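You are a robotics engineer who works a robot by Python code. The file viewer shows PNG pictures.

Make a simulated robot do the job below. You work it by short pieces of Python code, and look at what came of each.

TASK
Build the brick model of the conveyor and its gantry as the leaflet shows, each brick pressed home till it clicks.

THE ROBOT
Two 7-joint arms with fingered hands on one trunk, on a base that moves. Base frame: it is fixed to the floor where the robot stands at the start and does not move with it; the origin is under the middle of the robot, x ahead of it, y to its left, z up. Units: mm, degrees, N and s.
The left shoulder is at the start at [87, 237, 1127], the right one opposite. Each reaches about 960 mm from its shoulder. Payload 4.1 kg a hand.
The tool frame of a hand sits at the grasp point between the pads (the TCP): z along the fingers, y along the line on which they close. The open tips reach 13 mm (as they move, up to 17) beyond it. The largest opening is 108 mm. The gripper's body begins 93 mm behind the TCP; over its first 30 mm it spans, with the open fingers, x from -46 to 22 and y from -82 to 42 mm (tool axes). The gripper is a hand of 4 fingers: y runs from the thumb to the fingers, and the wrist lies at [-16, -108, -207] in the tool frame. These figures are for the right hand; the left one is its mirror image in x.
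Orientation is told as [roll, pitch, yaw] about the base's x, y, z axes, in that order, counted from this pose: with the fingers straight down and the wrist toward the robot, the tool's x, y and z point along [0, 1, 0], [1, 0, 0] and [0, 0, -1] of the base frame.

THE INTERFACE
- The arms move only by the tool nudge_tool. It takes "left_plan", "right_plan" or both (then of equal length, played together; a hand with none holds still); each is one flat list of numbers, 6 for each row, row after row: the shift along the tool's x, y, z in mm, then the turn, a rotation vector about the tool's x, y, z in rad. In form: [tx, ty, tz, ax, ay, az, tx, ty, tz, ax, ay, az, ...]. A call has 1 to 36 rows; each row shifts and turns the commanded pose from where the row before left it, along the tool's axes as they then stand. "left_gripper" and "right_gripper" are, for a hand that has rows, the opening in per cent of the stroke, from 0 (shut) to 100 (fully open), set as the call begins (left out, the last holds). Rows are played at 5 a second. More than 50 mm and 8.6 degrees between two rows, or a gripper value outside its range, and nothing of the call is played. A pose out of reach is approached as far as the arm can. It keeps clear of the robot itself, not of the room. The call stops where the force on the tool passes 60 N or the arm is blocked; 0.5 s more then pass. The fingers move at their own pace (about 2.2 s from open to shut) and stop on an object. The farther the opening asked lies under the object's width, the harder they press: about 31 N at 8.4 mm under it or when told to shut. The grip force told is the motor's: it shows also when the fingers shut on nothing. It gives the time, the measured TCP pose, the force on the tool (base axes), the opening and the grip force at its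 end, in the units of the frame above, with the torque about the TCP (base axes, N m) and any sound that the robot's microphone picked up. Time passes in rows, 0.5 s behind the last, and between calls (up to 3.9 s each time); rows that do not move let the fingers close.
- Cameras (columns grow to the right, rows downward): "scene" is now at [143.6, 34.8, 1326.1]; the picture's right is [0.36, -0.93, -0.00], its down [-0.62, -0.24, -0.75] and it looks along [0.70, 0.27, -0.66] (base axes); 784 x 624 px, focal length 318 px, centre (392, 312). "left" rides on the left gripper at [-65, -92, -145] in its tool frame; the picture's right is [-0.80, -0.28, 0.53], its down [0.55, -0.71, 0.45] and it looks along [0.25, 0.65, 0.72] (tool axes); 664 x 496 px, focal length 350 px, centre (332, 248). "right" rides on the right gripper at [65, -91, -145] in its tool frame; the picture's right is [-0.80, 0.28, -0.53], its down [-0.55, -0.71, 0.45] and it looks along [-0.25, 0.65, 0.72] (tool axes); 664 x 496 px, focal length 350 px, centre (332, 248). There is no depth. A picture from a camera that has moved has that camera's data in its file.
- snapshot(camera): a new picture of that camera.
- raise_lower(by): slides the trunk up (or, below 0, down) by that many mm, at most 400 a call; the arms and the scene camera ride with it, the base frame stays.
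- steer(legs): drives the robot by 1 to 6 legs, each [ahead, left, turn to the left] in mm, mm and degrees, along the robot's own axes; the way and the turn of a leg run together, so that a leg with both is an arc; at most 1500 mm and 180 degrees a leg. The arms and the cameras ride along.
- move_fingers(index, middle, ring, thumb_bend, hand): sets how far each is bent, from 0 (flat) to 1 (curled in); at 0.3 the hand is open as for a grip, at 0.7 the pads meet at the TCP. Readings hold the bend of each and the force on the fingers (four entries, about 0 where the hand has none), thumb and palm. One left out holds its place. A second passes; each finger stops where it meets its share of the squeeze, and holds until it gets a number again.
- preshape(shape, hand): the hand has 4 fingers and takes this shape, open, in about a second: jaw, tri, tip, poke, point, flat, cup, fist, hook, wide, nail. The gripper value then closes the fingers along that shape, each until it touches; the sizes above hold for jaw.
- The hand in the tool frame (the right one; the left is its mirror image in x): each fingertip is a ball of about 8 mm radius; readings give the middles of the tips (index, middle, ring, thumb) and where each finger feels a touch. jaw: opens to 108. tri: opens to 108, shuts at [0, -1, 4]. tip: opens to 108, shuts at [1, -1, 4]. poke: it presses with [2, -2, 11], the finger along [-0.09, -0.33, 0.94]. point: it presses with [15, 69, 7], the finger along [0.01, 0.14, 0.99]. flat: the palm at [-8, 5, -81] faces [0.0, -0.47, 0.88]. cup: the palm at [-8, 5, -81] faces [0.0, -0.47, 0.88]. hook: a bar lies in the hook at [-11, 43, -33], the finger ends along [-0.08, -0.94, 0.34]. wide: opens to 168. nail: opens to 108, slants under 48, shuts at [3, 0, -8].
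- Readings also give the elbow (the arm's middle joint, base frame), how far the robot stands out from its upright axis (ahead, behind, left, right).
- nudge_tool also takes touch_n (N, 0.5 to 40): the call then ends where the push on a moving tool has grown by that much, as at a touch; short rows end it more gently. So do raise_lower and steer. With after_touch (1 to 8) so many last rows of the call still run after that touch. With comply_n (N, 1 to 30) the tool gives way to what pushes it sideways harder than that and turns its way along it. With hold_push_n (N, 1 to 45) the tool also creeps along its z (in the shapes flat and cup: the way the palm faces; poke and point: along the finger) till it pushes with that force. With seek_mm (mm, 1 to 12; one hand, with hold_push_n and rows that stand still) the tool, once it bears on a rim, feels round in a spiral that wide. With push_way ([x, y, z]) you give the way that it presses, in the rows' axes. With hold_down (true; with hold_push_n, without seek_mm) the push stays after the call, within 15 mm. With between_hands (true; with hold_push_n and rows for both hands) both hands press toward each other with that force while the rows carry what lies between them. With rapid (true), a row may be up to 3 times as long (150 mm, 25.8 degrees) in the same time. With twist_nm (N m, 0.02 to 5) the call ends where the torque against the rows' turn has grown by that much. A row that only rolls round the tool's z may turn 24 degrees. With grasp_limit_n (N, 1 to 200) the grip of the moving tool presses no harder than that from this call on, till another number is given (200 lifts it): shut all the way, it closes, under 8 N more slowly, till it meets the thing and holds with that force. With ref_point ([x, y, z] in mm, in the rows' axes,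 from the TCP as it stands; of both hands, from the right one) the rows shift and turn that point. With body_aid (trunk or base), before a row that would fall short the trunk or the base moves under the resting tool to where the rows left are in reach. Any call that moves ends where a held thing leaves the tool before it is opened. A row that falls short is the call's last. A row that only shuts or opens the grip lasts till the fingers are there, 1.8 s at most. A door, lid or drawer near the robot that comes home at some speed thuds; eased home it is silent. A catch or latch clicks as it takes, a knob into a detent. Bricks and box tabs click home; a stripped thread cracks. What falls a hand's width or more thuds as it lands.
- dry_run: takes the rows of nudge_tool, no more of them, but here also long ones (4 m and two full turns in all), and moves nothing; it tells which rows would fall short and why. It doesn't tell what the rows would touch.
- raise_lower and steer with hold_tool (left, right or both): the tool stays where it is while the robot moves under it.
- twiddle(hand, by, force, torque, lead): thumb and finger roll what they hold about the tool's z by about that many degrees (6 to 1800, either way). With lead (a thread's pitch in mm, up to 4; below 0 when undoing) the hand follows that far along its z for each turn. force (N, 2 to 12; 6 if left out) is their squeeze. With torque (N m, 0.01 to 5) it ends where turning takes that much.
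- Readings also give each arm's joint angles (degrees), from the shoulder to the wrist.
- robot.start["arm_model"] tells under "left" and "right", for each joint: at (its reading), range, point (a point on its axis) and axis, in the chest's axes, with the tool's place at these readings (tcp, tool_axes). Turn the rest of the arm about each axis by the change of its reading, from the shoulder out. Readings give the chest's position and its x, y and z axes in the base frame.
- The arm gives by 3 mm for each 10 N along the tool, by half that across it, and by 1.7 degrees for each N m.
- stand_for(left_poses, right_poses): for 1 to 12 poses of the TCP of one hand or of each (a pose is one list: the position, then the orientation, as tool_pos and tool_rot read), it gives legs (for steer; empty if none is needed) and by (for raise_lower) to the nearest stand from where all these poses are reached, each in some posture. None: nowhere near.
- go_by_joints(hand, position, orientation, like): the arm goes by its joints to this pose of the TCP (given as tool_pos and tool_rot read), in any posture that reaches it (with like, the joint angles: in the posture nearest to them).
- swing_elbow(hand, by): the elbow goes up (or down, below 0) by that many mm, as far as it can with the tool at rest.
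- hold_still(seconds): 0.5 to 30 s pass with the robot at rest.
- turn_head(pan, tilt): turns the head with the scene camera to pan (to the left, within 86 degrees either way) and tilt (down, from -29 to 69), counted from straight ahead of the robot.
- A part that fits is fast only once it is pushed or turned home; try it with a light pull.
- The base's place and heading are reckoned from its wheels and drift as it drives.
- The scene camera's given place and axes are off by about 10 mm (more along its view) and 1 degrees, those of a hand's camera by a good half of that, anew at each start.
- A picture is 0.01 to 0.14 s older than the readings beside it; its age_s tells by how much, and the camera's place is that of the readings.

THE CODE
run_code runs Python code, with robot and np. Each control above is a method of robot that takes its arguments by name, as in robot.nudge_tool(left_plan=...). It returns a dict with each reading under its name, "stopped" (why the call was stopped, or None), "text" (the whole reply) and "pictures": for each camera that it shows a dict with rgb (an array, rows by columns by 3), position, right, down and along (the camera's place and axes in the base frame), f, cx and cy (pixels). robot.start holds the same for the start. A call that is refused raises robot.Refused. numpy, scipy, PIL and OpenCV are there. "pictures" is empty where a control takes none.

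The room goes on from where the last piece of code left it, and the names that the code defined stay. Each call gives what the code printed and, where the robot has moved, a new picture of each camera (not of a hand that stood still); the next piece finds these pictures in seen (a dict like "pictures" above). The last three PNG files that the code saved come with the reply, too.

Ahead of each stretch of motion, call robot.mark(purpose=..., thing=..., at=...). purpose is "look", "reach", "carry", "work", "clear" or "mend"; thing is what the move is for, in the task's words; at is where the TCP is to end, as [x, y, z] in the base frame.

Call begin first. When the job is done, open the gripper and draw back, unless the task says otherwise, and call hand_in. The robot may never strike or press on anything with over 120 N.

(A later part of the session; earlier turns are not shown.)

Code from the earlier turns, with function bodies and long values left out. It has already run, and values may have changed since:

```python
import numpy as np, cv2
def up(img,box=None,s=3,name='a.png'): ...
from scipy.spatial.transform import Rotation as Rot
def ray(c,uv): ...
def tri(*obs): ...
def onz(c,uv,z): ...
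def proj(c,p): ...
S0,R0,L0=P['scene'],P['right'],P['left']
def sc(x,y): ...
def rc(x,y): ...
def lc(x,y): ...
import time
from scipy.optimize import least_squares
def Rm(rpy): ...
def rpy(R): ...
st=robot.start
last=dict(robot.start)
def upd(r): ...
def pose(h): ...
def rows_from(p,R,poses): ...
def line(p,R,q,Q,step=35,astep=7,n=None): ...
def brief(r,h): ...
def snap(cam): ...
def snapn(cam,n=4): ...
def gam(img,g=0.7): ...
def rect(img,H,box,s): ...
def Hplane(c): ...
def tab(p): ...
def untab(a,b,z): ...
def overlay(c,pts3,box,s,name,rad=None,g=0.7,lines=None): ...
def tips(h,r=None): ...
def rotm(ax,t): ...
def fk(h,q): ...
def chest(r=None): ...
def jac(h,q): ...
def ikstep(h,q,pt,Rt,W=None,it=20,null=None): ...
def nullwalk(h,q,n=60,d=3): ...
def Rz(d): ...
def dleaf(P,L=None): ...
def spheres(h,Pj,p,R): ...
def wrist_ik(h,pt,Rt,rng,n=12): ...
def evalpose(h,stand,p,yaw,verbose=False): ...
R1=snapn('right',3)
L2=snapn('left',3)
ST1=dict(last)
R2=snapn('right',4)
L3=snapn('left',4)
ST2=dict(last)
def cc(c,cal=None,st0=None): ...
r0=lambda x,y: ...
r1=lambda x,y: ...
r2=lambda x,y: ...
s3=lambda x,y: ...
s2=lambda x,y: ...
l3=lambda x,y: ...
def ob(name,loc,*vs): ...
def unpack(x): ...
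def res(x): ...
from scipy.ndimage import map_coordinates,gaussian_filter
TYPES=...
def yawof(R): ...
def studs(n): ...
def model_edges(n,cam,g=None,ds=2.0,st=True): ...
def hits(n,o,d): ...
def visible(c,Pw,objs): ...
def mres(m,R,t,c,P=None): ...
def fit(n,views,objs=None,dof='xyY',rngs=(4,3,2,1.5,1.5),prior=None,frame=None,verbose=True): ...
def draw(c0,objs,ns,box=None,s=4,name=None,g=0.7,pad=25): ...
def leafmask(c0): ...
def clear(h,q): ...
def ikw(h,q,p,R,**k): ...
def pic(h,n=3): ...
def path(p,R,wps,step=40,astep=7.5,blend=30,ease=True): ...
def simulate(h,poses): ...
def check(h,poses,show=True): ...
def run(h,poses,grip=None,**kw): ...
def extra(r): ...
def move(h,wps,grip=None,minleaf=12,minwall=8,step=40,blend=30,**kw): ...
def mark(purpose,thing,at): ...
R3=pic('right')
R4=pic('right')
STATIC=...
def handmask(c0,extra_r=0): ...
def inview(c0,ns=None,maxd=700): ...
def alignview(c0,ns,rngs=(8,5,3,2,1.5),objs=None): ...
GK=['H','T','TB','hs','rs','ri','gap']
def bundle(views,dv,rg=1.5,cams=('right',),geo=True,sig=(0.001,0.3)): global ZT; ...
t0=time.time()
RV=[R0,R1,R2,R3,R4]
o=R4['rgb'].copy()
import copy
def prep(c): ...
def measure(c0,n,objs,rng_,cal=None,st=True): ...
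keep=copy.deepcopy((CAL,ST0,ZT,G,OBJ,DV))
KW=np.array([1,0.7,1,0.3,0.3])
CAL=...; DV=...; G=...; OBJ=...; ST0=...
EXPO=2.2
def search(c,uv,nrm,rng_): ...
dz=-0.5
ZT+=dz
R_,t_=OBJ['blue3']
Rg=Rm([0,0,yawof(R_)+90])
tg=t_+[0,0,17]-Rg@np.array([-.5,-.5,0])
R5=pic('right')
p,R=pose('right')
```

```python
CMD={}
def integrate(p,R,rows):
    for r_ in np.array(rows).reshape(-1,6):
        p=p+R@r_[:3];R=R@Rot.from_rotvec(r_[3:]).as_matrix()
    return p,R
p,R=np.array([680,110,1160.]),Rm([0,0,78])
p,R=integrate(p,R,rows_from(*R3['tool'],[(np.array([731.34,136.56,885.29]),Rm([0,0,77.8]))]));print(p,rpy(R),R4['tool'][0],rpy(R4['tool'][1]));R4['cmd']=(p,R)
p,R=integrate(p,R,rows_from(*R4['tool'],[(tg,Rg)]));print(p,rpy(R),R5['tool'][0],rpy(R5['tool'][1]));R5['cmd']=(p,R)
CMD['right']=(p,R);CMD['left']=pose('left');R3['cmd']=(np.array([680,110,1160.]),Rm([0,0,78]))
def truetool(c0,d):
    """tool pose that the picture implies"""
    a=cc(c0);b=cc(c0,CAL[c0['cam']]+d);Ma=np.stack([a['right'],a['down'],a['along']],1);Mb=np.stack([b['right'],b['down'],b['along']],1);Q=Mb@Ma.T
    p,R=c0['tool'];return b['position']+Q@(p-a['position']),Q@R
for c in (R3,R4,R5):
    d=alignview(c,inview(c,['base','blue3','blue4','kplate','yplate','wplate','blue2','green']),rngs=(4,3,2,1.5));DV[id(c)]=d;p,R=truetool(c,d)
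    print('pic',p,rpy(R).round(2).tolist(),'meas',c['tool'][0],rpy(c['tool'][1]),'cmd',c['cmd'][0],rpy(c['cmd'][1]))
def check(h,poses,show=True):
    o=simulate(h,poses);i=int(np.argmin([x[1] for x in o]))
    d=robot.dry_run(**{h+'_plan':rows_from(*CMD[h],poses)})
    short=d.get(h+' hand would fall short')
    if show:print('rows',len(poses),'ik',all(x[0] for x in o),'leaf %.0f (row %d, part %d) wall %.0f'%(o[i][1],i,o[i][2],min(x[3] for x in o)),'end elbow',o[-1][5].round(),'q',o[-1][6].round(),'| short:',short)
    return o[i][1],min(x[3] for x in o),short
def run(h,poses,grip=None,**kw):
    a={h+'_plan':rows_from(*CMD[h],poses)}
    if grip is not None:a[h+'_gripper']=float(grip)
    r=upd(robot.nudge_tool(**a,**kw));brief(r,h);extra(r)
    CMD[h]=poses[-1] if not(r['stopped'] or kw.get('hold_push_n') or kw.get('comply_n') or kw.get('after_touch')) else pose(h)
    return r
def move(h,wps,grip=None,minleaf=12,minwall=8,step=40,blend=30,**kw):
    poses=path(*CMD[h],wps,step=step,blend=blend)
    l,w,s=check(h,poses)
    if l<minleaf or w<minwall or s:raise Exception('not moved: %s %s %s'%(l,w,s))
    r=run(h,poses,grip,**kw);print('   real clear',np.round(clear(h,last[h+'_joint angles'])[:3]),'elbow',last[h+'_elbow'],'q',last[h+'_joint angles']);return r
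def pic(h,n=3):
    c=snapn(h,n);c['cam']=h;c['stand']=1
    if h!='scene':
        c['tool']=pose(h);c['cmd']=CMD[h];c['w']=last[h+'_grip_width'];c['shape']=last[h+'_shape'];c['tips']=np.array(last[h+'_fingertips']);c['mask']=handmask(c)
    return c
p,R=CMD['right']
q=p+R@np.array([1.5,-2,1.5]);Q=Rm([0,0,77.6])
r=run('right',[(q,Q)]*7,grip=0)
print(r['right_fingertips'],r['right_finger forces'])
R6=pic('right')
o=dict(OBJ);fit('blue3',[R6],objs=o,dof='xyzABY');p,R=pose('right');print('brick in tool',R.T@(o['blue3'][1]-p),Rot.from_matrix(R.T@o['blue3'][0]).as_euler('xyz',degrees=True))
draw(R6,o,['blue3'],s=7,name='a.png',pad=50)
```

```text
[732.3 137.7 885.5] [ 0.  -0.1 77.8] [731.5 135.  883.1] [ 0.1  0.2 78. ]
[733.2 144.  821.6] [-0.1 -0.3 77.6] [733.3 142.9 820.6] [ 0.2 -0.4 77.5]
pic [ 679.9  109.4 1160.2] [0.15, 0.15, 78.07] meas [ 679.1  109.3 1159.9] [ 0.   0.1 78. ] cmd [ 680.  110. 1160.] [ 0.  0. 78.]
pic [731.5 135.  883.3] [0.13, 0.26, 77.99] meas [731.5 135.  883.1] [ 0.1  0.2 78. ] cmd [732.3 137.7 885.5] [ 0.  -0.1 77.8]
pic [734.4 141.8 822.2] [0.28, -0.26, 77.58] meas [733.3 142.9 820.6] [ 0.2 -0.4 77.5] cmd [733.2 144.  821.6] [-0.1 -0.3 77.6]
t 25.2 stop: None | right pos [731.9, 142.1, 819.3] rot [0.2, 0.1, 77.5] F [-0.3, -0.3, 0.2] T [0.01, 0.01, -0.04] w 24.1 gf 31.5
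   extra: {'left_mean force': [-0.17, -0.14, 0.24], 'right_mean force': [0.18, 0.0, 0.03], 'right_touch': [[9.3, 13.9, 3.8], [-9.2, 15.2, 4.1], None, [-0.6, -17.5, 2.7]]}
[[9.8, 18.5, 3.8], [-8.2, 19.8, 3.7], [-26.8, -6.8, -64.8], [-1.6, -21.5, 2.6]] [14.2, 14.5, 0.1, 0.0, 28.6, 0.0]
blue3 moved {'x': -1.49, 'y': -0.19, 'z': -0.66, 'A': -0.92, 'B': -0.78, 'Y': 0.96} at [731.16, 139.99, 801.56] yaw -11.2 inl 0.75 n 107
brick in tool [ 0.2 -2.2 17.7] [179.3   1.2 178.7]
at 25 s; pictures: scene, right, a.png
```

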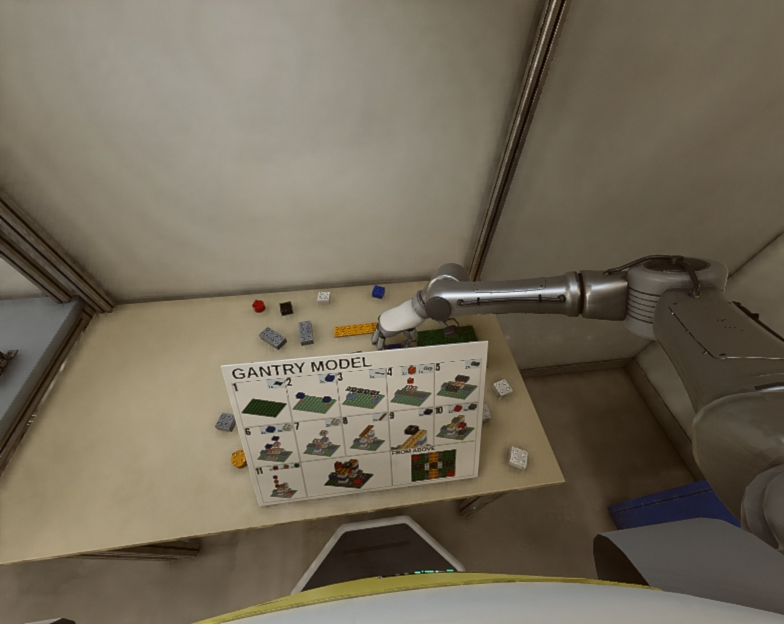

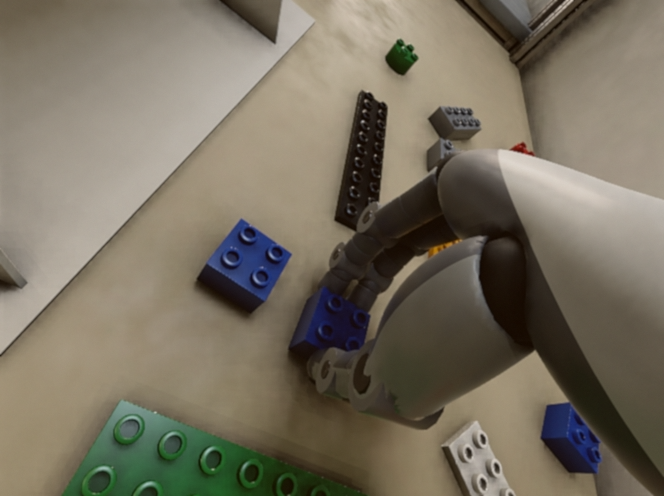

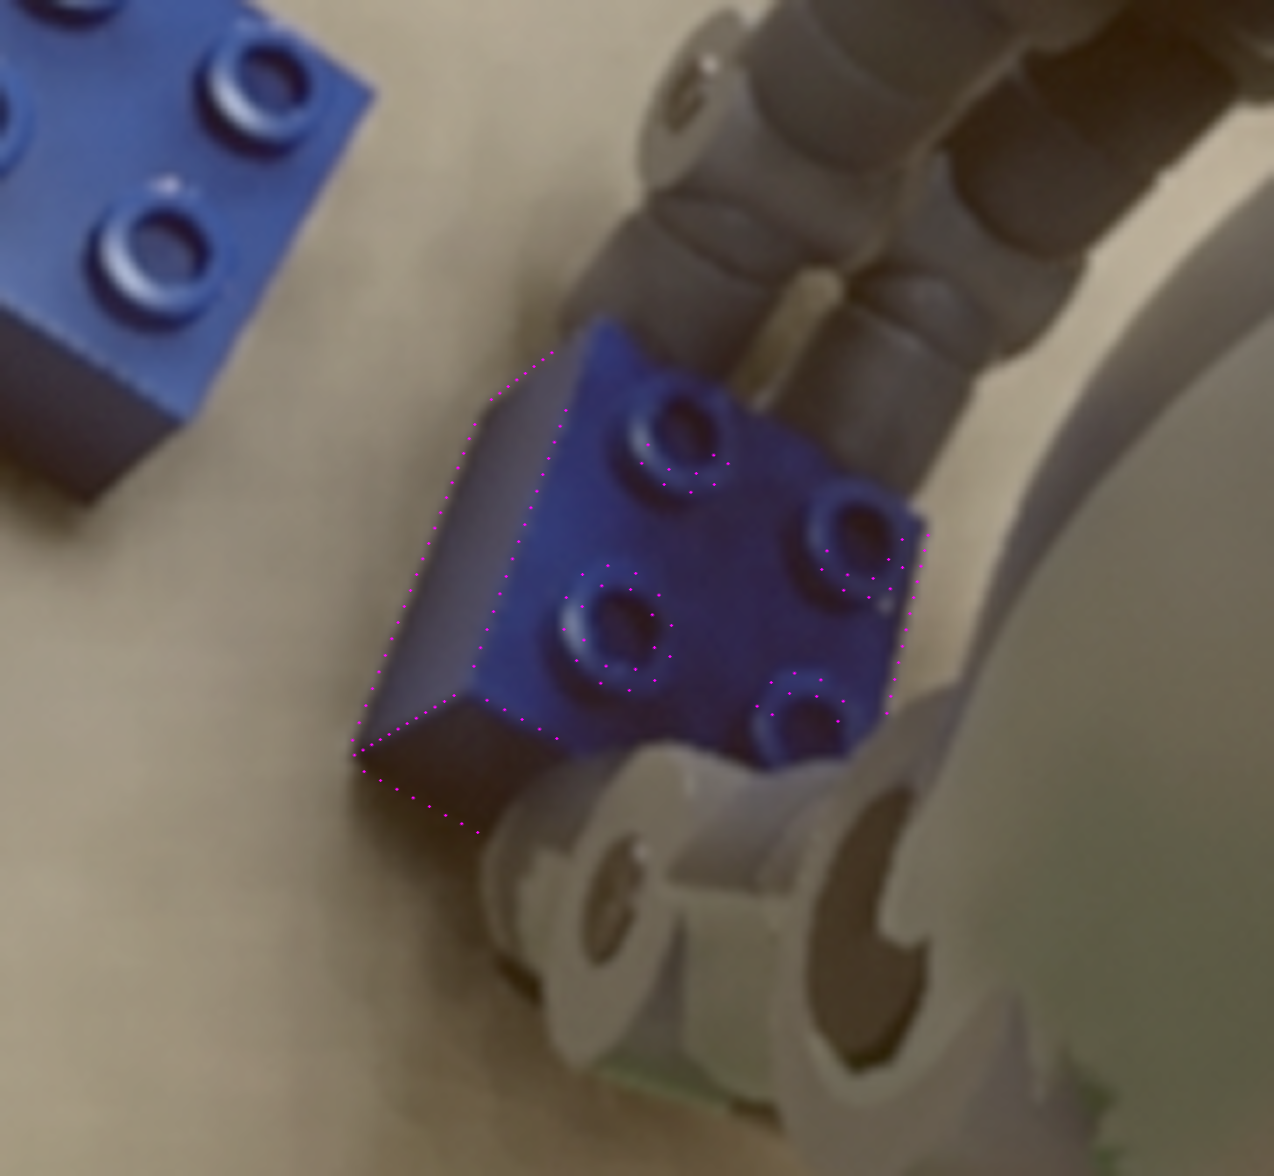

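```python
H_,T_=19.2,6.4
PLACED={}
def base_pose(X,Y,Z,yaw=0):
    R,t=OBJ['base'];return R@Rz(yaw),t+R@np.array([X,Y,G['TB']+Z])
def sync():
    for n,v in PLACED.items():OBJ[n]=base_pose(*v)
def fixview(c0,ns,objs=None,rngs=(5,3,2,1.5,1.5),show=True):
    """a copy of the picture whose camera and tool pose are those that the pieces ns imply"""
    d=alignview(c0,ns,rngs=rngs,objs=objs);p,R=truetool(c0,d);c=dict(c0);p0,R0_=c0['tool'];Q=R@R0_.T
    c.update(position=p+Q@(c0['position']-p0),right=Q@c0['right'],down=Q@c0['down'],along=Q@c0['along'],tool=(p,R))
    if show:print('view: tool by picture',p.round(2).tolist(),rpy(R).round(2).tolist(),'- meas',(p-p0).round(2).tolist(),'- cmd',(p-c0['cmd'][0]).round(2).tolist())
    return c
def intool(c,ob):p,R=c['tool'];return R.T@ob[0],R.T@(ob[1]-p)
def fromtool(tool,hd):p,R=tool;return R@hd[0],p+R@hd[1]
def showheld(hd):
    e=Rot.from_matrix(hd[0]@np.diag([1,-1,-1])).as_euler('zyx',degrees=True);print('held at',hd[1].round(2).tolist(),'turn z,y,x',e.round(2).tolist())
def toolfor(hd,ob):
    R=ob[0]@hd[0].T;return ob[1]-R@hd[1],R
c=fixview(R6,['base','blue4','kplate','wplate','blue2','green'])
o=dict(OBJ);fit('blue3',[c],objs=o);HELD=intool(c,o['blue3']);showheld(HELD)
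NAME='blue3';TGT=(0,64,0,0)
del OBJ[NAME]
p,R=toolfor(HELD,base_pose(*TGT));print(p,rpy(R))
mark('carry','blue 2x2 brick (step 2)',p)
p0,R0_=CMD['right']
r=move('right',[(p0+[0,0,35],R0_),(p+[0,0,28],R),(p+[0,0,10],R)],step=25,blend=15)
c0=pic('right')
def hover(c0,ns,prior=dict(x=1,y=1,z=0.3,A=1,B=1,Y=1),s=5):
    o=dict(OBJ);o[NAME]=fromtool(c0['tool'],HELD)
    c=fixview(c0,ns,objs=o);o[NAME]=fromtool(c['tool'],HELD)
    fit(NAME,[c],objs=o,dof='xyzABY',prior=prior,frame=c['tool'][1],rngs=(3,2,1.5,1.5));hd=intool(c,o[NAME]);showheld(hd)
    Rt,tt=base_pose(*TGT);e=Rt.T@(o[NAME][1]-tt);a=np.degrees(Rot.from_matrix(Rt.T@o[NAME][0]).as_rotvec())
    print('piece - seat (seat axes):',e.round(2).tolist(),'turn',a.round(2).tolist())
    uv=proj(cc(c),o[NAME][1]);w=(110 if max(TYPES[NAME][:2])<=4 else 200)
    draw(c,o,[NAME]+list(ns),box=(max(0,int(uv[0]-w*1.3)),max(0,int(uv[1]-w)),min(664,int(uv[0]+w*1.0)),min(496,int(uv[1]+w))),s=s if w<150 else 3,name='a.png')
    return c,hd
c,hd=hover(c0,['base'])
```

```text
view: tool by picture [733.06, 142.86, 820.39] [0.29, 0.11, 77.54] - meas [1.16, 0.76, 1.09] - cmd [1.77, 0.53, 0.29]
blue3 moved {'x': -0.12, 'y': 0.82, 'Y': 0.96} at [732.4, 141.15, 802.22] yaw -11.3 inl 0.64 n 105
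held at [0.18, -1.77, 18.17] turn z,y,x [178.8, -0.29, -0.11]
[712.   67.6 826.4] [ 0.3  0.1 79.6]
rows 7 ik True leaf 63 (row 0, part 9) wall 192 end elbow [ 455. -212. 1201.] q [ 54.  54. -79. 101.  96. -39. -46.] | short: None
t 27.1 stop: None | right pos [711.9, 65.9, 834.8] rot [0.4, 0.1, 79.4] F [0.4, -0.3, 0.3] T [-0.03, -0.01, -0.01] w 24.3 gf 31.4
   extra: {'right_touch': [[9.4, 14.8, 4.4], [-8.1, 15.2, 3.1], None, [-1.5, -17.4, 3.0]]}
   real clear [ 84.  17. 197.] elbow [452.2, -214.8, 1200.2] q [53.6, 54.6, -78.9, 102.2, 95.1, -39.1, -45.2]
view: tool by picture [713.31, 66.53, 837.62] [0.41, -0.02, 79.47] - meas [1.41, 0.63, 2.82] - cmd [1.28, -1.02, 1.24]
blue3 moved {'x': 1.13, 'y': 1.17, 'z': 1.18, 'A': 0.05, 'B': -1.45, 'Y': 0.07} at [712.01, 66.16, 818.29] yaw -9.4 inl 0.79 n 108
held at [1.07, -0.61, 19.35] turn z,y,x [178.86, -1.74, -0.06]
piece - seat (seat axes): [0.52, 0.43, 10.06] turn [0.05, -1.33, -0.21]
at 27 s; pictures: scene, right, a.png
```

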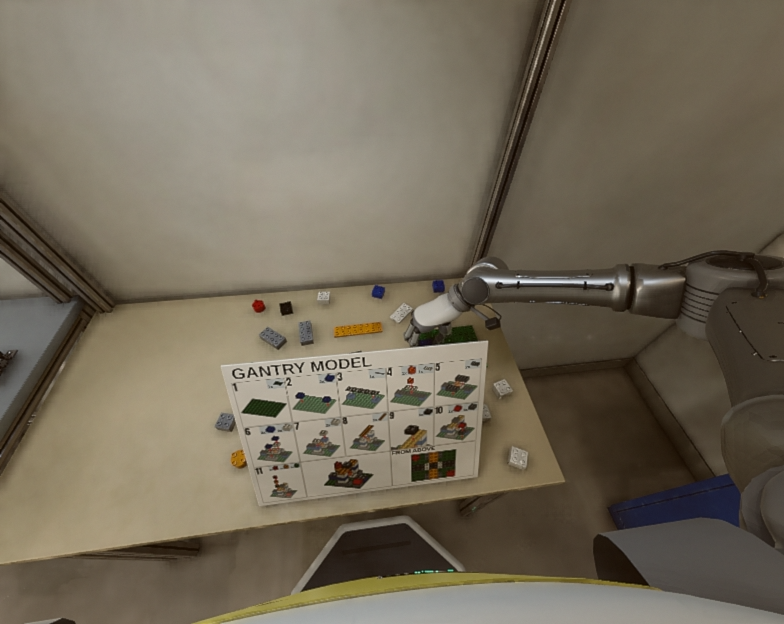

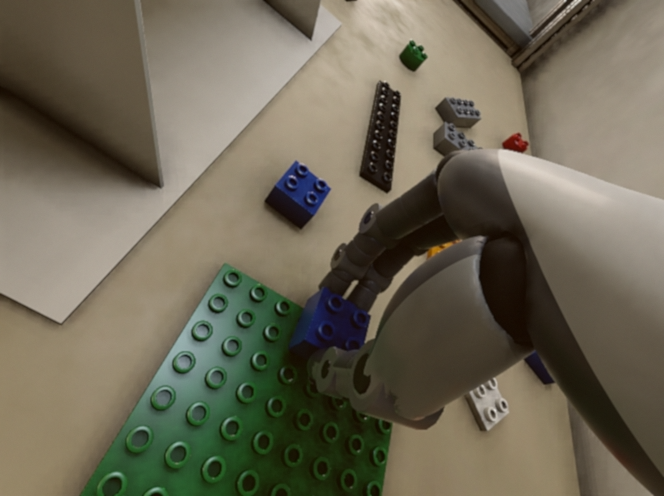

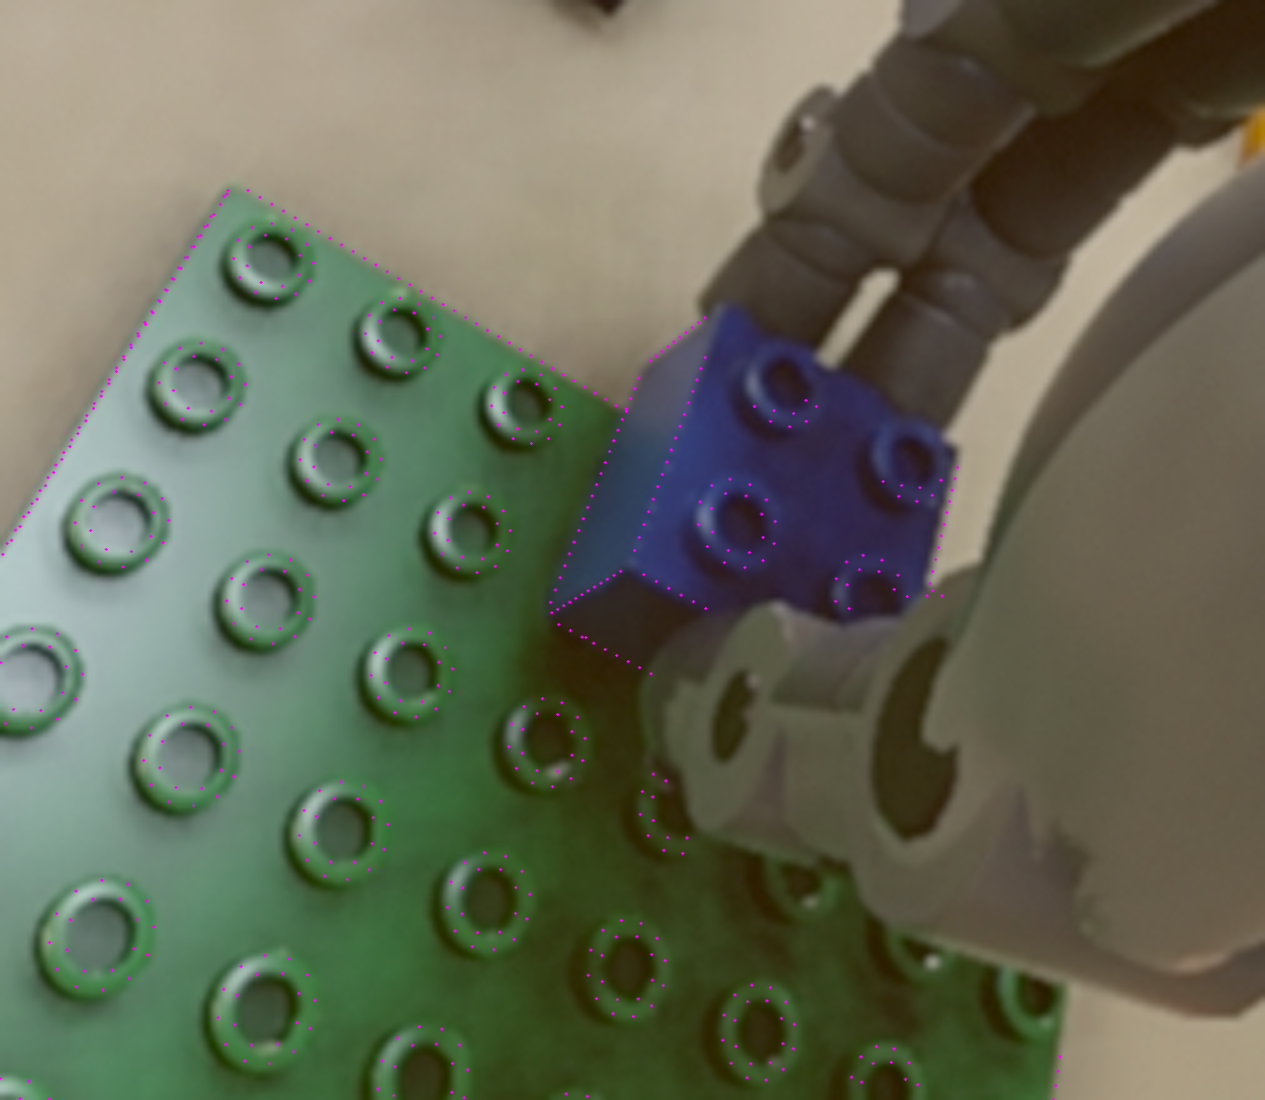

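```python
R7=c0
def addmask(c,n,ob,grow=4):
    R,t=ob;nx,ny,hk,kind=TYPES[n];Q=np.array([[sx*nx*8,sy*ny*8,z] for sx in(-1,1) for sy in(-1,1) for z in(0,G[hk]+3.5)])@R.T+t
    m=np.zeros(c['rgb'].shape[:2],np.uint8);cv2.fillConvexPoly(m,cv2.convexHull(np.int32(proj(cc(c),Q))),1)
    c['mask']=c['mask']|(cv2.dilate(m,np.ones((2*grow+1,)*2))>0)
R7b=dict(R7);addmask(R7b,'blue3',fromtool(R7['tool'],HELD));R6b=dict(R6);addmask(R6b,'blue3',fromtool(R6['tool'],HELD))
R5b=dict(R5);addmask(R5b,'blue3',fromtool(R6['tool'],HELD),8)
RV=[R0,R1,R2,R3,R4,R5b,R6b,R7b]
for c in RV:
    c['ns']=inview(c,['base','blue4','yplate','kplate','wplate','blue1','blue2','slope','green','greyA','greyB'])
    DV[id(c)]=alignview(c,c['ns'],rngs=(4,2,1.5))
KW=np.array([1,0.7,1,0.5,0.5])
for k in range(2):bundle(RV,DV,geo=True,sig=(0.0015,0.6))
```

```text
ZT 802.17 {'H': 18.9, 'T': 6.13, 'TB': 5.95, 'rs': 4.12, 'ri': 3.1, 'hs': 3.52, 'gap': 0.29, 'lip': 3.2}
right [-0.24, -0.52, 0.11] [-0.14, -3.56, 1.6] sd [0.18, 0.16, 0.25, 2.12, 1.84, 2.78]
   view [-0.04, -0.04, 0.02] [-0.59, 0.2, 0.28]
   view [-0.03, 0.04, -0.07] [0.09, 0.22, 0.38]
   view [0.0, -0.0, 0.0] [-0.02, 0.0, 0.09]
   view [0.03, -0.07, 0.03] [-0.28, -0.05, 0.0]
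   view [-0.01, -0.03, 0.05] [-0.93, 0.04, -0.03]
   view [-0.02, 0.01, -0.04] [0.26, 0.75, -0.65]
   view [0.05, 0.01, 0.04] [0.3, -0.29, 0.38]
   view [0.02, 0.06, -0.02] [1.17, -0.92, -0.44]
ZT 802.07 {'H': 18.89, 'T': 6.13, 'TB': 5.92, 'rs': 4.03, 'ri': 3.15, 'hs': 3.48, 'gap': 0.28, 'lip': 3.2}
right [-0.27, -0.52, 0.13] [-0.16, -3.69, 1.63] sd [0.18, 0.16, 0.25, 2.12, 1.84, 2.78]
   view [-0.04, -0.04, 0.02] [-0.56, 0.18, 0.25]
   view [-0.03, 0.04, -0.07] [0.1, 0.2, 0.36]
   view [0.0, -0.0, -0.0] [-0.02, -0.01, 0.07]
   view [0.03, -0.06, 0.02] [-0.27, -0.05, 0.03]
   view [-0.01, -0.04, 0.05] [-0.87, 0.04, -0.02]
   view [-0.03, 0.02, -0.04] [0.22, 0.77, -0.64]
   view [0.05, 0.02, 0.04] [0.26, -0.28, 0.37]
   view [0.02, 0.06, -0.02] [1.14, -0.91, -0.41]
at 27 s; pictures: none, as the robot has not moved
```

```python
G.update(H=19.2,T=6.4,TB=6.3,hs=3.5,rs=4.2,ri=3.1,gap=0.25);ZT-=0.3
for n in OBJ:OBJ[n]=(OBJ[n][0],OBJ[n][1]+[0,0,-0.3])
def hover(c0,ns,dof='xyABY',prior=dict(x=1,y=1,z=0.3,A=.3,B=.5,Y=1),s=5,show=True):
    o=dict(OBJ);o[NAME]=fromtool(c0['tool'],HELD)
    c=fixview(c0,ns,objs=o);o[NAME]=fromtool(c['tool'],HELD)
    fit(NAME,[c],objs=o,dof=dof,prior=prior,frame=c['tool'][1],rngs=(3,2,1.5,1.5));hd=intool(c,o[NAME]);showheld(hd)
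    Rt,tt=base_pose(*TGT);e=Rt.T@(o[NAME][1]-tt);a=np.degrees(Rot.from_matrix(Rt.T@o[NAME][0]).as_rotvec())
    print('piece - seat (seat axes):',e.round(2).tolist(),'turn',a.round(2).tolist())
    uv=proj(cc(c),o[NAME][1]);w=(100 if max(TYPES[NAME][:2])<=4 else 200)
    if show:draw(c,o,[NAME]+list(ns),box=(max(0,int(uv[0]-w*1.3)),max(0,int(uv[1]-w)),min(664,int(uv[0]+w*1.0)),min(496,int(uv[1]+w))),s=s if w<150 else 3,name='a.png')
    return c,hd
def corrected(h,c,hd,dz=0,tilt=1.0):
    """commanded pose that brings the held piece dz over its seat"""
    Rt,tt=base_pose(*TGT);Rn,tn=fromtool(c['tool'],hd);p,R=c['cmd']
    a=Rot.from_matrix(Rt@Rn.T).as_rotvec()*[tilt,tilt,1];Q=Rot.from_rotvec(a).as_matrix()
    pt=c['tool'][0];pnew=tt+[0,0,dz]+Q@(pt-tn)
    return p+(pnew-pt),Q@R
c=fixview(R6b,['base','blue4','kplate','wplate','blue2','green']);c['mask']=R6['mask']
o=dict(OBJ);o['blue3']=(Rz(-11.3),np.array([732.4,141.1,ZT]));fit('blue3',[c],objs=o);HELD=intool(c,o['blue3']);showheld(HELD)
c,hd=hover(R7,['base','blue4','kplate'],show=False)
p,R=corrected('right',c,hd,4.5,tilt=0.5);print(p-CMD['right'][0],rpy(R))
mark('work','blue 2x2 brick (step 2)',p-[0,0,4.5])
r=run('right',[(p+[0,0,2],R),(p,R)])
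R8=pic('right');c,hd=hover(R8,['base','blue4','kplate'])
```

```text
view: tool by picture [732.16, 142.83, 819.13] [0.21, 0.01, 77.49] - meas [0.26, 0.73, -0.17] - cmd [0.87, 0.5, -0.96]
blue3 moved {'x': -0.31, 'y': -0.29, 'Y': -0.18} at [732.09, 140.81, 801.77] yaw -11.5 inl 0.71 n 103
held at [-0.43, -1.99, 17.36] turn z,y,x [178.97, -0.21, -0.01]
view: tool by picture [712.37, 66.46, 836.6] [0.52, 0.19, 79.33] - meas [0.47, 0.56, 1.8] - cmd [0.34, -1.09, 0.21]
blue3 moved {'x': 1.56, 'y': 0.49, 'A': 0.04, 'B': -1.5, 'Y': 0.27} at [711.07, 65.11, 819.26] yaw -9.9 inl 0.71 n 106
held at [0.88, -1.51, 17.36] turn z,y,x [179.24, -1.71, 0.03]
piece - seat (seat axes): [0.23, -0.23, 11.18] turn [-0.23, -1.19, -0.51]
[-0.   0.2 -6.7] [ 0.9  0.  80.1]
t 28.0 stop: None | right pos [710.6, 68.2, 829.3] rot [0.8, 0.1, 79.8] F [-0.7, 0.4, 0.1] T [0.02, -0.03, -0.01] w 24.3 gf 30.7
   extra: {'right_touch': [[8.9, 16.1, 3.8], [-8.0, 15.7, 4.4], None, [-0.1, -17.6, 1.7]]}
view: tool by picture [710.06, 67.39, 829.57] [0.92, 0.19, 79.66] - meas [-0.54, -0.81, 0.27] - cmd [-1.93, -0.38, -0.13]
blue3 moved {'x': -0.78, 'y': 2.13, 'A': 0.01, 'B': -0.87, 'Y': 0.13} at [711.14, 67.27, 812.19] yaw -9.4 inl 0.74 n 98
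held at [-1.36, 0.14, 17.36] turn z,y,x [179.1, -1.09, 0.0]
piece - seat (seat axes): [-0.05, 1.91, 4.12] turn [-0.2, -0.16, -0.03]
at 28 s; pictures: scene, right, a.png
```

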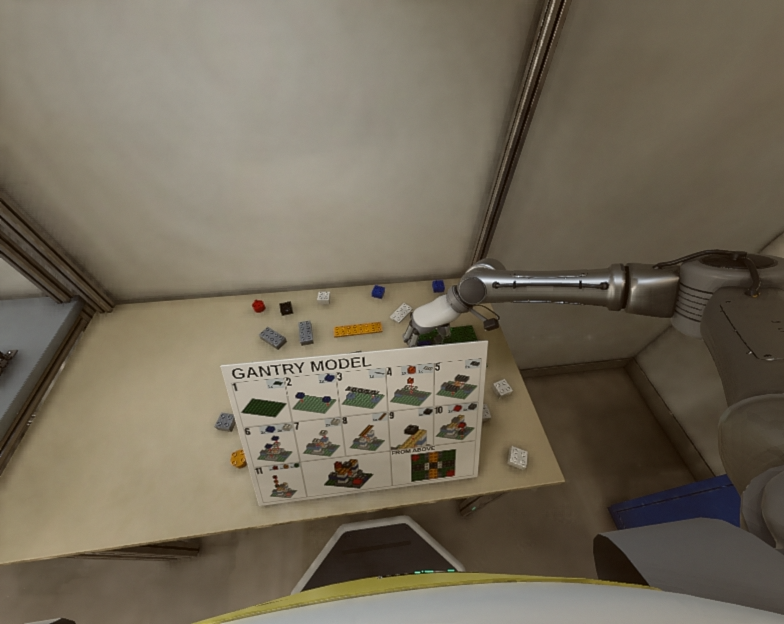

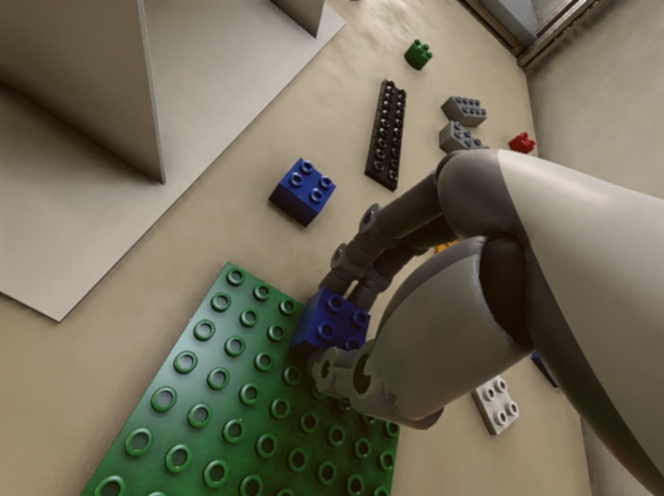

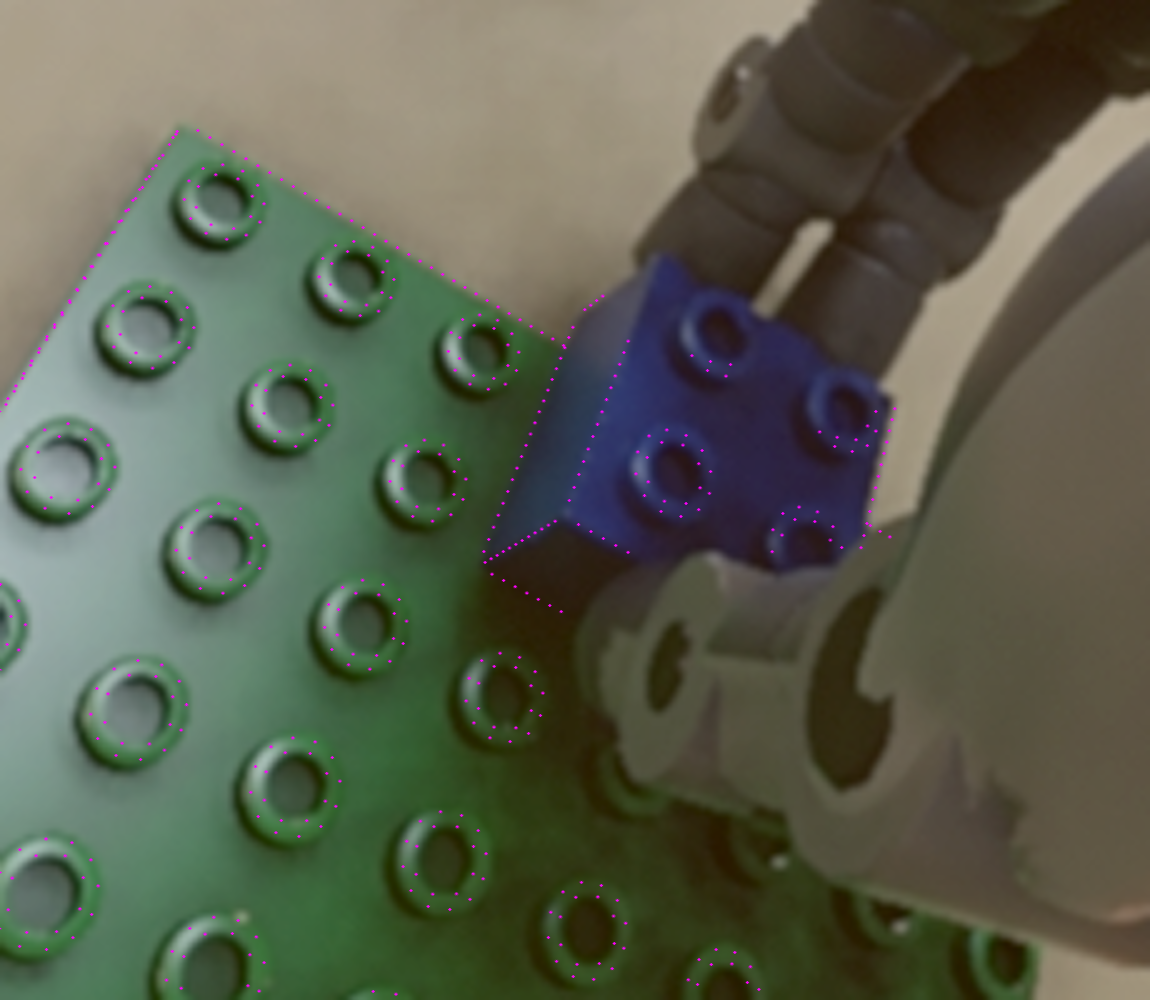

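```python
def camM(c):
    M=np.stack([c['right'],c['down'],c['along']],1);u,_,vt=np.linalg.svd(M);return u@vt
for c_ in (R2,R3,R4,R5,R6,R7,R8):
    p,R=c_['tool'];print((R.T@(c_['position']-p)).round(2).tolist(),np.degrees(Rot.from_matrix(R.T@camM(c_)).as_rotvec()).round(2).tolist(),c_['age_s'])
for c_,s_,h in ((L0,st,'left'),(R0,st,'right'),(L2,ST1,'left'),(R1,ST1,'right'),(L3,ST2,'left')):
    p,R=np.array(s_[h+'_tool_pos']),Rm(s_[h+'_tool_rot']);print(h,(R.T@(c_['position']-p)).round(2).tolist(),np.degrees(Rot.from_matrix(R.T@camM(c_)).as_rotvec()).round(2).tolist())
rr=robot.snapshot(camera='right');print(rr['text'],rr['taken']);print(rr['pictures']['right']['position'],R8['position'],seen['right']['position'])
```

```text
[65.94, -92.3, -145.65] [-34.26, 48.1, 141.39] 0.025
[64.44, -90.52, -144.64] [-34.42, 48.11, 141.31] 0.025
[64.62, -90.15, -145.27] [-34.32, 48.2, 141.3] 0.044
[66.81, -90.31, -144.5] [-34.38, 48.05, 141.39] 0.028
[66.41, -91.99, -145.21] [-34.3, 47.86, 141.38] 0.05
[67.94, -91.62, -144.17] [-34.34, 48.05, 141.32] 0.042
[65.4, -90.81, -145.34] [-34.14, 48.16, 141.24] 0.038
left [-65.45, -90.95, -142.23] [-34.29, -48.21, -141.38]
right [66.5, -92.2, -144.23] [-34.12, 48.21, 141.36]
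left [-64.0, -91.4, -143.76] [-34.35, -48.12, -141.31]
right [66.9, -91.35, -144.48] [-34.07, 48.17, 141.39]
left [-63.71, -92.55, -144.03] [-34.27, -48.13, -141.39]
taken 
[632.2  -9.7 975.7] [632.2  -9.7 975.7] [632.2  -9.7 975.7]
at 28 s; pictures: none, as the robot has not moved
```

```python
MOUNT={'right':(np.array([65.3,-91.1,-144.9]),Rot.from_rotvec(np.radians([-34.26,48.11,141.34])).as_matrix()),'left':(np.array([-64.8,-91.5,-144.5]),Rot.from_rotvec(np.radians([-34.29,-48.14,-141.36])).as_matrix())}
def retool(c):
    if 'meas' not in c:c['meas']=c['tool']
    m,M=MOUNT[c['cam']];R=camM(c)@M.T;c['tool']=(c['position']-R@m,R)
def pic(h,n=3):
    c=snapn(h,n);c['cam']=h;c['stand']=1
    if h!='scene':
        c['tool']=pose(h);retool(c);c['cmd']=CMD[h];c['w']=last[h+'_grip_width'];c['shape']=last[h+'_shape'];c['tips']=np.array(last[h+'_fingertips']);c['mask']=handmask(c)
    return c
for c_ in (R3,R4,R5,R5b,R6,R6b,R7,R7b,R8):retool(c_)
for c_ in (R3,R4,R5b):fixview(c_,c_['ns'] if 'ns' in c_ else ['base','blue4','kplate'])
c=fixview(R6b,['base','blue4','kplate','wplate','blue2','green']);c['mask']=R6['mask']
o=dict(OBJ);o['blue3']=(Rz(-11.3),np.array([732.4,141.1,ZT]));fit('blue3',[c],objs=o);HELD=intool(c,o['blue3']);showheld(HELD)
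c,hd=hover(R7,['base','blue4','kplate'],show=False)
c,hd=hover(R8,['base','blue4','kplate'],show=False)
c,hd=hover(R8,['base'],show=False)
```

```text
view: tool by picture [681.12, 109.14, 1159.62] [0.16, 0.02, 78.01] - meas [0.72, -0.52, -0.2] - cmd [1.12, -0.86, -0.38]
view: tool by picture [731.55, 135.85, 882.74] [0.08, 0.1, 77.96] - meas [-0.92, -0.13, -0.88] - cmd [-0.79, -1.88, -2.72]
view: tool by picture [732.55, 142.69, 820.52] [0.12, -0.36, 77.44] - meas [0.3, -1.11, 0.27] - cmd [-0.63, -1.27, -1.08]
view: tool by picture [731.01, 141.7, 819.26] [0.14, 0.18, 77.46] - meas [0.26, 0.73, -0.17] - cmd [-0.28, -0.63, -0.83]
blue3 moved {'x': -0.31, 'y': -0.29, 'Y': -0.18} at [732.09, 140.81, 801.77] yaw -11.5 inl 0.71 n 103
held at [-1.29, -0.58, 17.49] turn z,y,x [178.94, -0.14, -0.18]
view: tool by picture [709.85, 66.31, 835.93] [0.45, 0.21, 79.32] - meas [0.47, 0.55, 1.8] - cmd [-2.18, -1.24, -0.46]
blue3 moved {'x': -0.31, 'y': 0.21, 'A': 0.03, 'B': -1.41, 'Y': 0.14} at [711.43, 65.57, 818.43] yaw -9.8 inl 0.78 n 108
held at [-1.84, -0.37, 17.48] turn z,y,x [179.07, -1.55, -0.15]
piece - seat (seat axes): [0.52, 0.28, 10.36] turn [-0.08, -1.1, -0.35]
view: tool by picture [709.74, 67.95, 829.99] [0.97, 0.17, 79.8] - meas [-0.54, -0.81, 0.27] - cmd [-2.26, 0.18, 0.3]
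blue3 moved {'x': -0.22, 'y': 0.18, 'A': 0.02, 'B': -1.03, 'Y': 0.17} at [711.02, 67.25, 812.48] yaw -9.3 inl 0.75 n 99
held at [-1.68, -0.41, 17.49] turn z,y,x [179.11, -1.17, -0.16]
piece - seat (seat axes): [-0.16, 1.87, 4.41] turn [-0.02, -0.21, 0.09]
view: tool by picture [709.7, 67.99, 830.09] [1.1, 0.29, 79.88] - meas [-0.57, -0.76, 0.36] - cmd [-2.3, 0.23, 0.39]
blue3 moved {'x': -0.22, 'y': 0.18, 'A': 0.02, 'B': -1.03, 'Y': 0.17} at [710.94, 67.27, 812.58] yaw -9.2 inl 0.75 n 99
held at [-1.68, -0.41, 17.49] turn z,y,x [179.11, -1.17, -0.16]
piece - seat (seat axes): [-0.24, 1.87, 4.5] turn [-0.13, -0.07, 0.16]
at 28 s; pictures: none, as the robot has not moved
```

```python
p,R=corrected('right',c,hd,3.6,tilt=0)
r=run('right',[(p,R)])
r=run('right',[(p,R)]*5,hold_push_n=25,seek_mm=3)
print(r['text'])
R9=pic('right');c,hd=hover(R9,['base','blue4','kplate'],dof='xyzABY')
```

```text
t 28.7 stop: None | right pos [711.5, 65.0, 828.6] rot [0.8, 0.1, 79.9] F [0.2, 0.8, 0.3] T [0.03, 0.0, 0.02] w 24.3 gf 31.0
   extra: {'right_touch': [[8.9, 14.5, 3.6], [-7.9, 15.2, 4.4], None, [-1.7, -16.8, 3.1]]}
t 34.7 stop: stopped in row 5 (right hand): it sank and bears again, or is held from two sides; the commanded pose is now the measured one | right pos [710.0, 64.8, 824.9] rot [0.8, -0.1, 79.8] F [-1.5, 0.4, 5.6] T [0.04, 0.0, 0.01] w 24.0 gf 30.9
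   extra: {'left_mean force': [0.16, -0.07, 0.01], 'right_mean force': [-0.46, -0.66, 6.39], 'right_touch': [[9.5, 15.1, 3.9], [-8.8, 14.2, 3.9], None, [-1.4, -17.1, 1.9]], 'the right tool went since the first touch': [-1.2, 0.3, -3.0], 'heard': 'click', 'stopped in row 5 (right hand)': 'it sank and bears again, or is held from two sides; the commanded pose is now the measured one'}
clock: 34.7
left_tool_pos: [775.5, 727.9, 1207.3]
left_tool_rot: [-0.1, 0.2, -10.6]
left_wrist_force: [-0.1, 0.7, 1.1]
left_mean force: [0.16, -0.07, 0.01]
left_ft_torque: [-0.01, 0.01, 0.0]
left_grip_width: 107.9
left_finger_force: 0.0
left_shape: jaw
left_bend: [0.3, 0.3, 0.3, 0.3]
left_finger forces: [0.0, 0.1, 0.1, 0.0, 0.0, 0.1]
left_fingertips: [[-8.3, 61.7, 3.7], [9.9, 62.3, 3.8], [27.9, 62.2, -0.1], [7.2, -61.0, 2.1]]
left_joint angles: [38.2, 119.3, -46.4, 108.5, -71.6, 40.8, -170.6]
left_elbow: [368.5, 891.8, 1483.2]
right_tool_pos: [710.0, 64.8, 824.9]
right_tool_rot: [0.8, -0.1, 79.8]
right_wrist_force: [-1.5, 0.4, 5.6]
right_mean force: [-0.46, -0.66, 6.39]
right_ft_torque: [0.04, 0.0, 0.01]
right_grip_width: 24.0
right_finger_force: 30.9
right_shape: tri
right_bend: [0.62, 0.62, 1.0, 0.58]
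right_finger forces: [14.9, 15.1, 0.1, 0.1, 30.0, 0.0]
right_fingertips: [[9.5, 19.2, 4.5], [-8.6, 19.5, 3.4], [-27.2, -5.3, -71.4], [-0.7, -21.7, 1.7]]
right_touch: [[9.5, 15.1, 3.9], [-8.8, 14.2, 3.9], -, [-1.4, -17.1, 1.9]]
right_joint angles: [53.1, 53.6, -79.0, 100.3, 96.6, -39.3, -47.7]
right_elbow: [454.0, -210.7, 1195.6]
right joints allow a turn about the tool's z of: [170.0, -170.0]
the right tool went since the first touch: [-1.2, 0.3, -3.0]
trunk travel left (down, up): [-816.0, 124.0]
robot x, y, heading: [197.7, 337.1, -10.6]
stands out: [624.0, 289.0, 663.0, 561.0]
chest position: [200.9, 330.8, 1309.3]
chest axes: [[0.9828, -0.1845, -0.0033], [0.1845, 0.9828, -0.001], [0.0034, 0.0003, 1.0]]
head pan, tilt: [-7.9, 52.1]
heard: click
stopped in row 5 (right hand): it sank and bears again, or is held from two sides; the commanded pose is now the measured one
view: tool by picture [709.76, 66.3, 824.75] [0.61, -0.06, 80.05] - meas [-1.1, -0.85, 0.55] - cmd [-0.24, 1.5, -0.15]
blue3 moved {'x': -0.51, 'y': 0.42, 'z': -0.07, 'A': -0.01, 'B': -0.99, 'Y': 0.88} at [711.49, 65.85, 807.31] yaw -9.8 inl 0.68 n 74
held at [-1.97, -0.16, 17.42] turn z,y,x [179.82, -1.13, -0.18]
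piece - seat (seat axes): [0.53, 0.57, -0.77] turn [0.24, -0.53, -0.37]
at 35 s; pictures: scene, right, a.png
```

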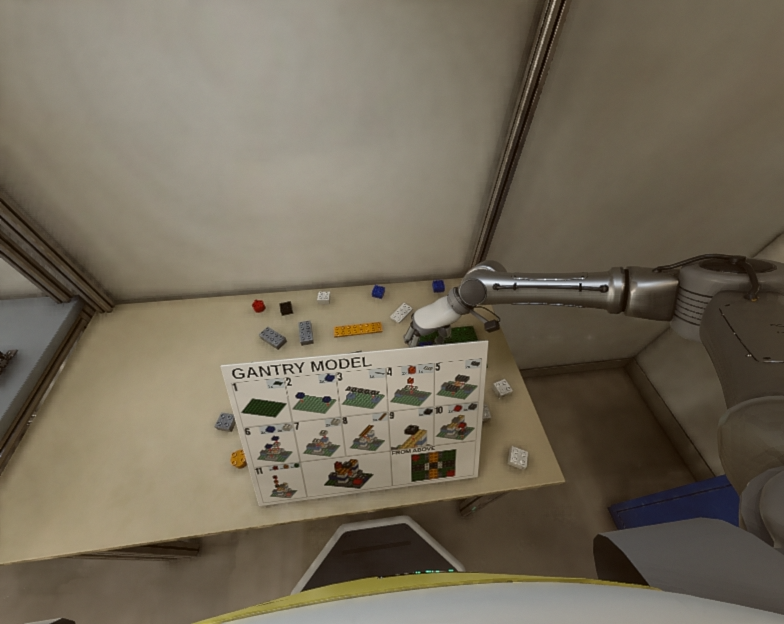

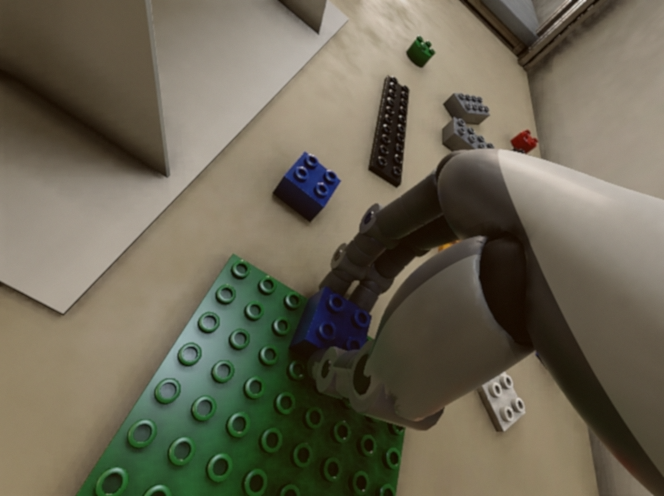

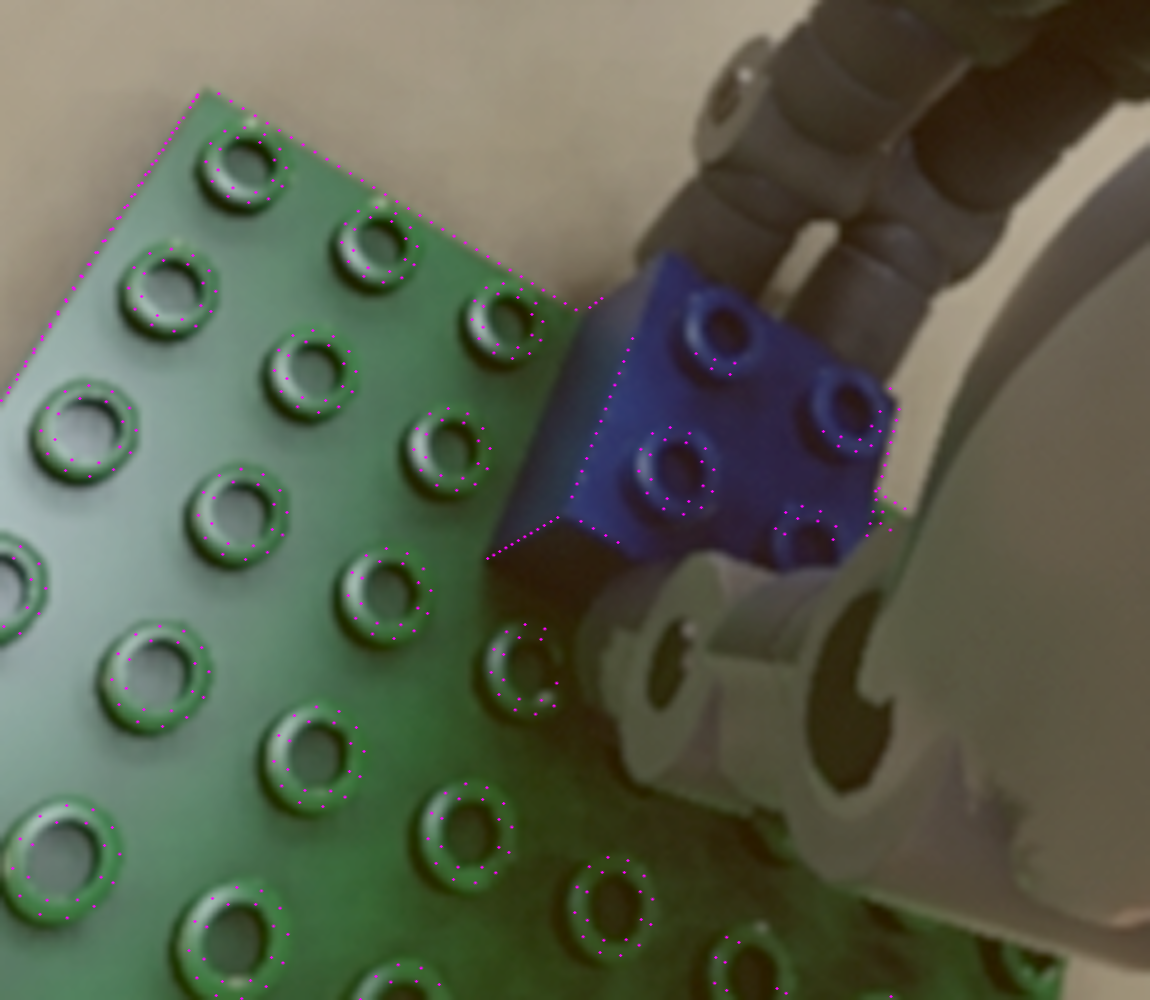

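```python
p,R=CMD['right']
r=run('right',[(p+[0,0,.7],R),(p+[0,0,1.4],R),(p+[0,0,1.4],R),(p+[0,0,1.4],R),(p+[0,0,1.4],R)])
c0=pic('right');c,hd=hover(c0,['base','blue4','kplate'],dof='xyzABY',show=False)
```

```text
t 36.2 stop: None | right pos [710.2, 64.8, 825.2] rot [0.7, -0.1, 79.8] F [-1.0, 0.2, 1.7] T [0.06, -0.01, 0.0] w 23.8 gf 31.1
   extra: {'left_mean force': [0.01, -0.28, 0.05], 'right_mean force': [-0.02, 0.68, 1.96], 'right_touch': [[8.7, 14.9, 3.6], [-9.6, 15.1, 3.8], None, [-1.5, -17.2, 2.3]]}
view: tool by picture [709.84, 66.33, 824.43] [0.09, -0.04, 79.88] - meas [-0.96, 2.16, -0.33] - cmd [-0.16, 1.53, -1.87]
blue3 moved {'x': -0.38, 'y': 0.28, 'z': -0.05, 'A': 0.0, 'B': -0.46, 'Y': 1.02} at [711.49, 65.74, 806.99] yaw -10.1 inl 0.68 n 78
held at [-1.76, -0.31, 17.44] turn z,y,x [179.97, -0.6, -0.17]
piece - seat (seat axes): [0.55, 0.46, -1.08] turn [0.21, -0.52, -0.69]
at 36 s; pictures: scene
```

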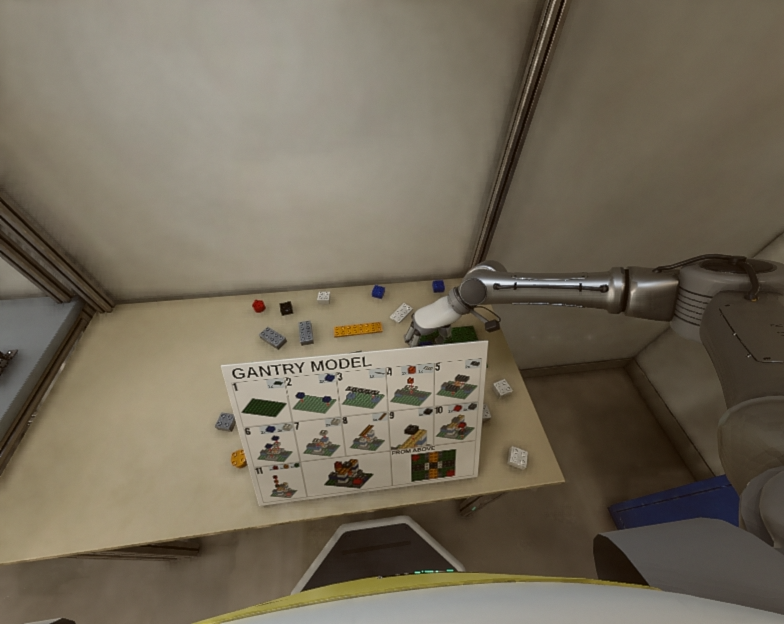

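```python
p,R=CMD['right']
r=run('right',[(p+[0,0,1],R),(p+[0,0,2],R),(p+[0,0,2],R),(p+[0,0,2],R)])
c0=pic('right');c,hd=hover(c0,['base'],dof='xyzABY',show=False);fixview(c0,['blue4','kplate','wplate','green']);
```

```text
t 37.5 stop: None | right pos [711.6, 64.5, 825.7] rot [0.7, 0.0, 79.8] F [-0.2, 0.6, -0.6] T [0.06, 0.03, -0.01] w 23.7 gf 31.3
   extra: {'left_mean force': [0.02, -0.05, 0.45], 'right_mean force': [-0.28, -0.09, -0.88], 'right_touch': [[9.3, 15.2, 4.0], [-9.2, 15.2, 3.8], None, [-0.4, -16.2, 1.8]]}
view: tool by picture [709.44, 66.35, 825.43] [1.4, 0.06, 80.51] - meas [0.06, 2.13, -0.66] - cmd [-0.56, 1.55, -2.87]
blue3 moved {'x': -0.47, 'y': 0.26, 'z': -0.03, 'A': 0.0, 'B': -1.37, 'Y': 0.86} at [710.92, 65.75, 807.93] yaw -9.3 inl 0.72 n 94
held at [-1.99, -0.33, 17.45] turn z,y,x [179.8, -1.51, -0.16]
piece - seat (seat axes): [-0.01, 0.37, -0.14] turn [0.11, -0.11, 0.11]
view: tool by picture [709.42, 64.58, 826.25] [0.7, -0.03, 79.87] - meas [0.03, 0.35, 0.16] - cmd [-0.58, -0.22, -2.05]
at 38 s; pictures: scene
```

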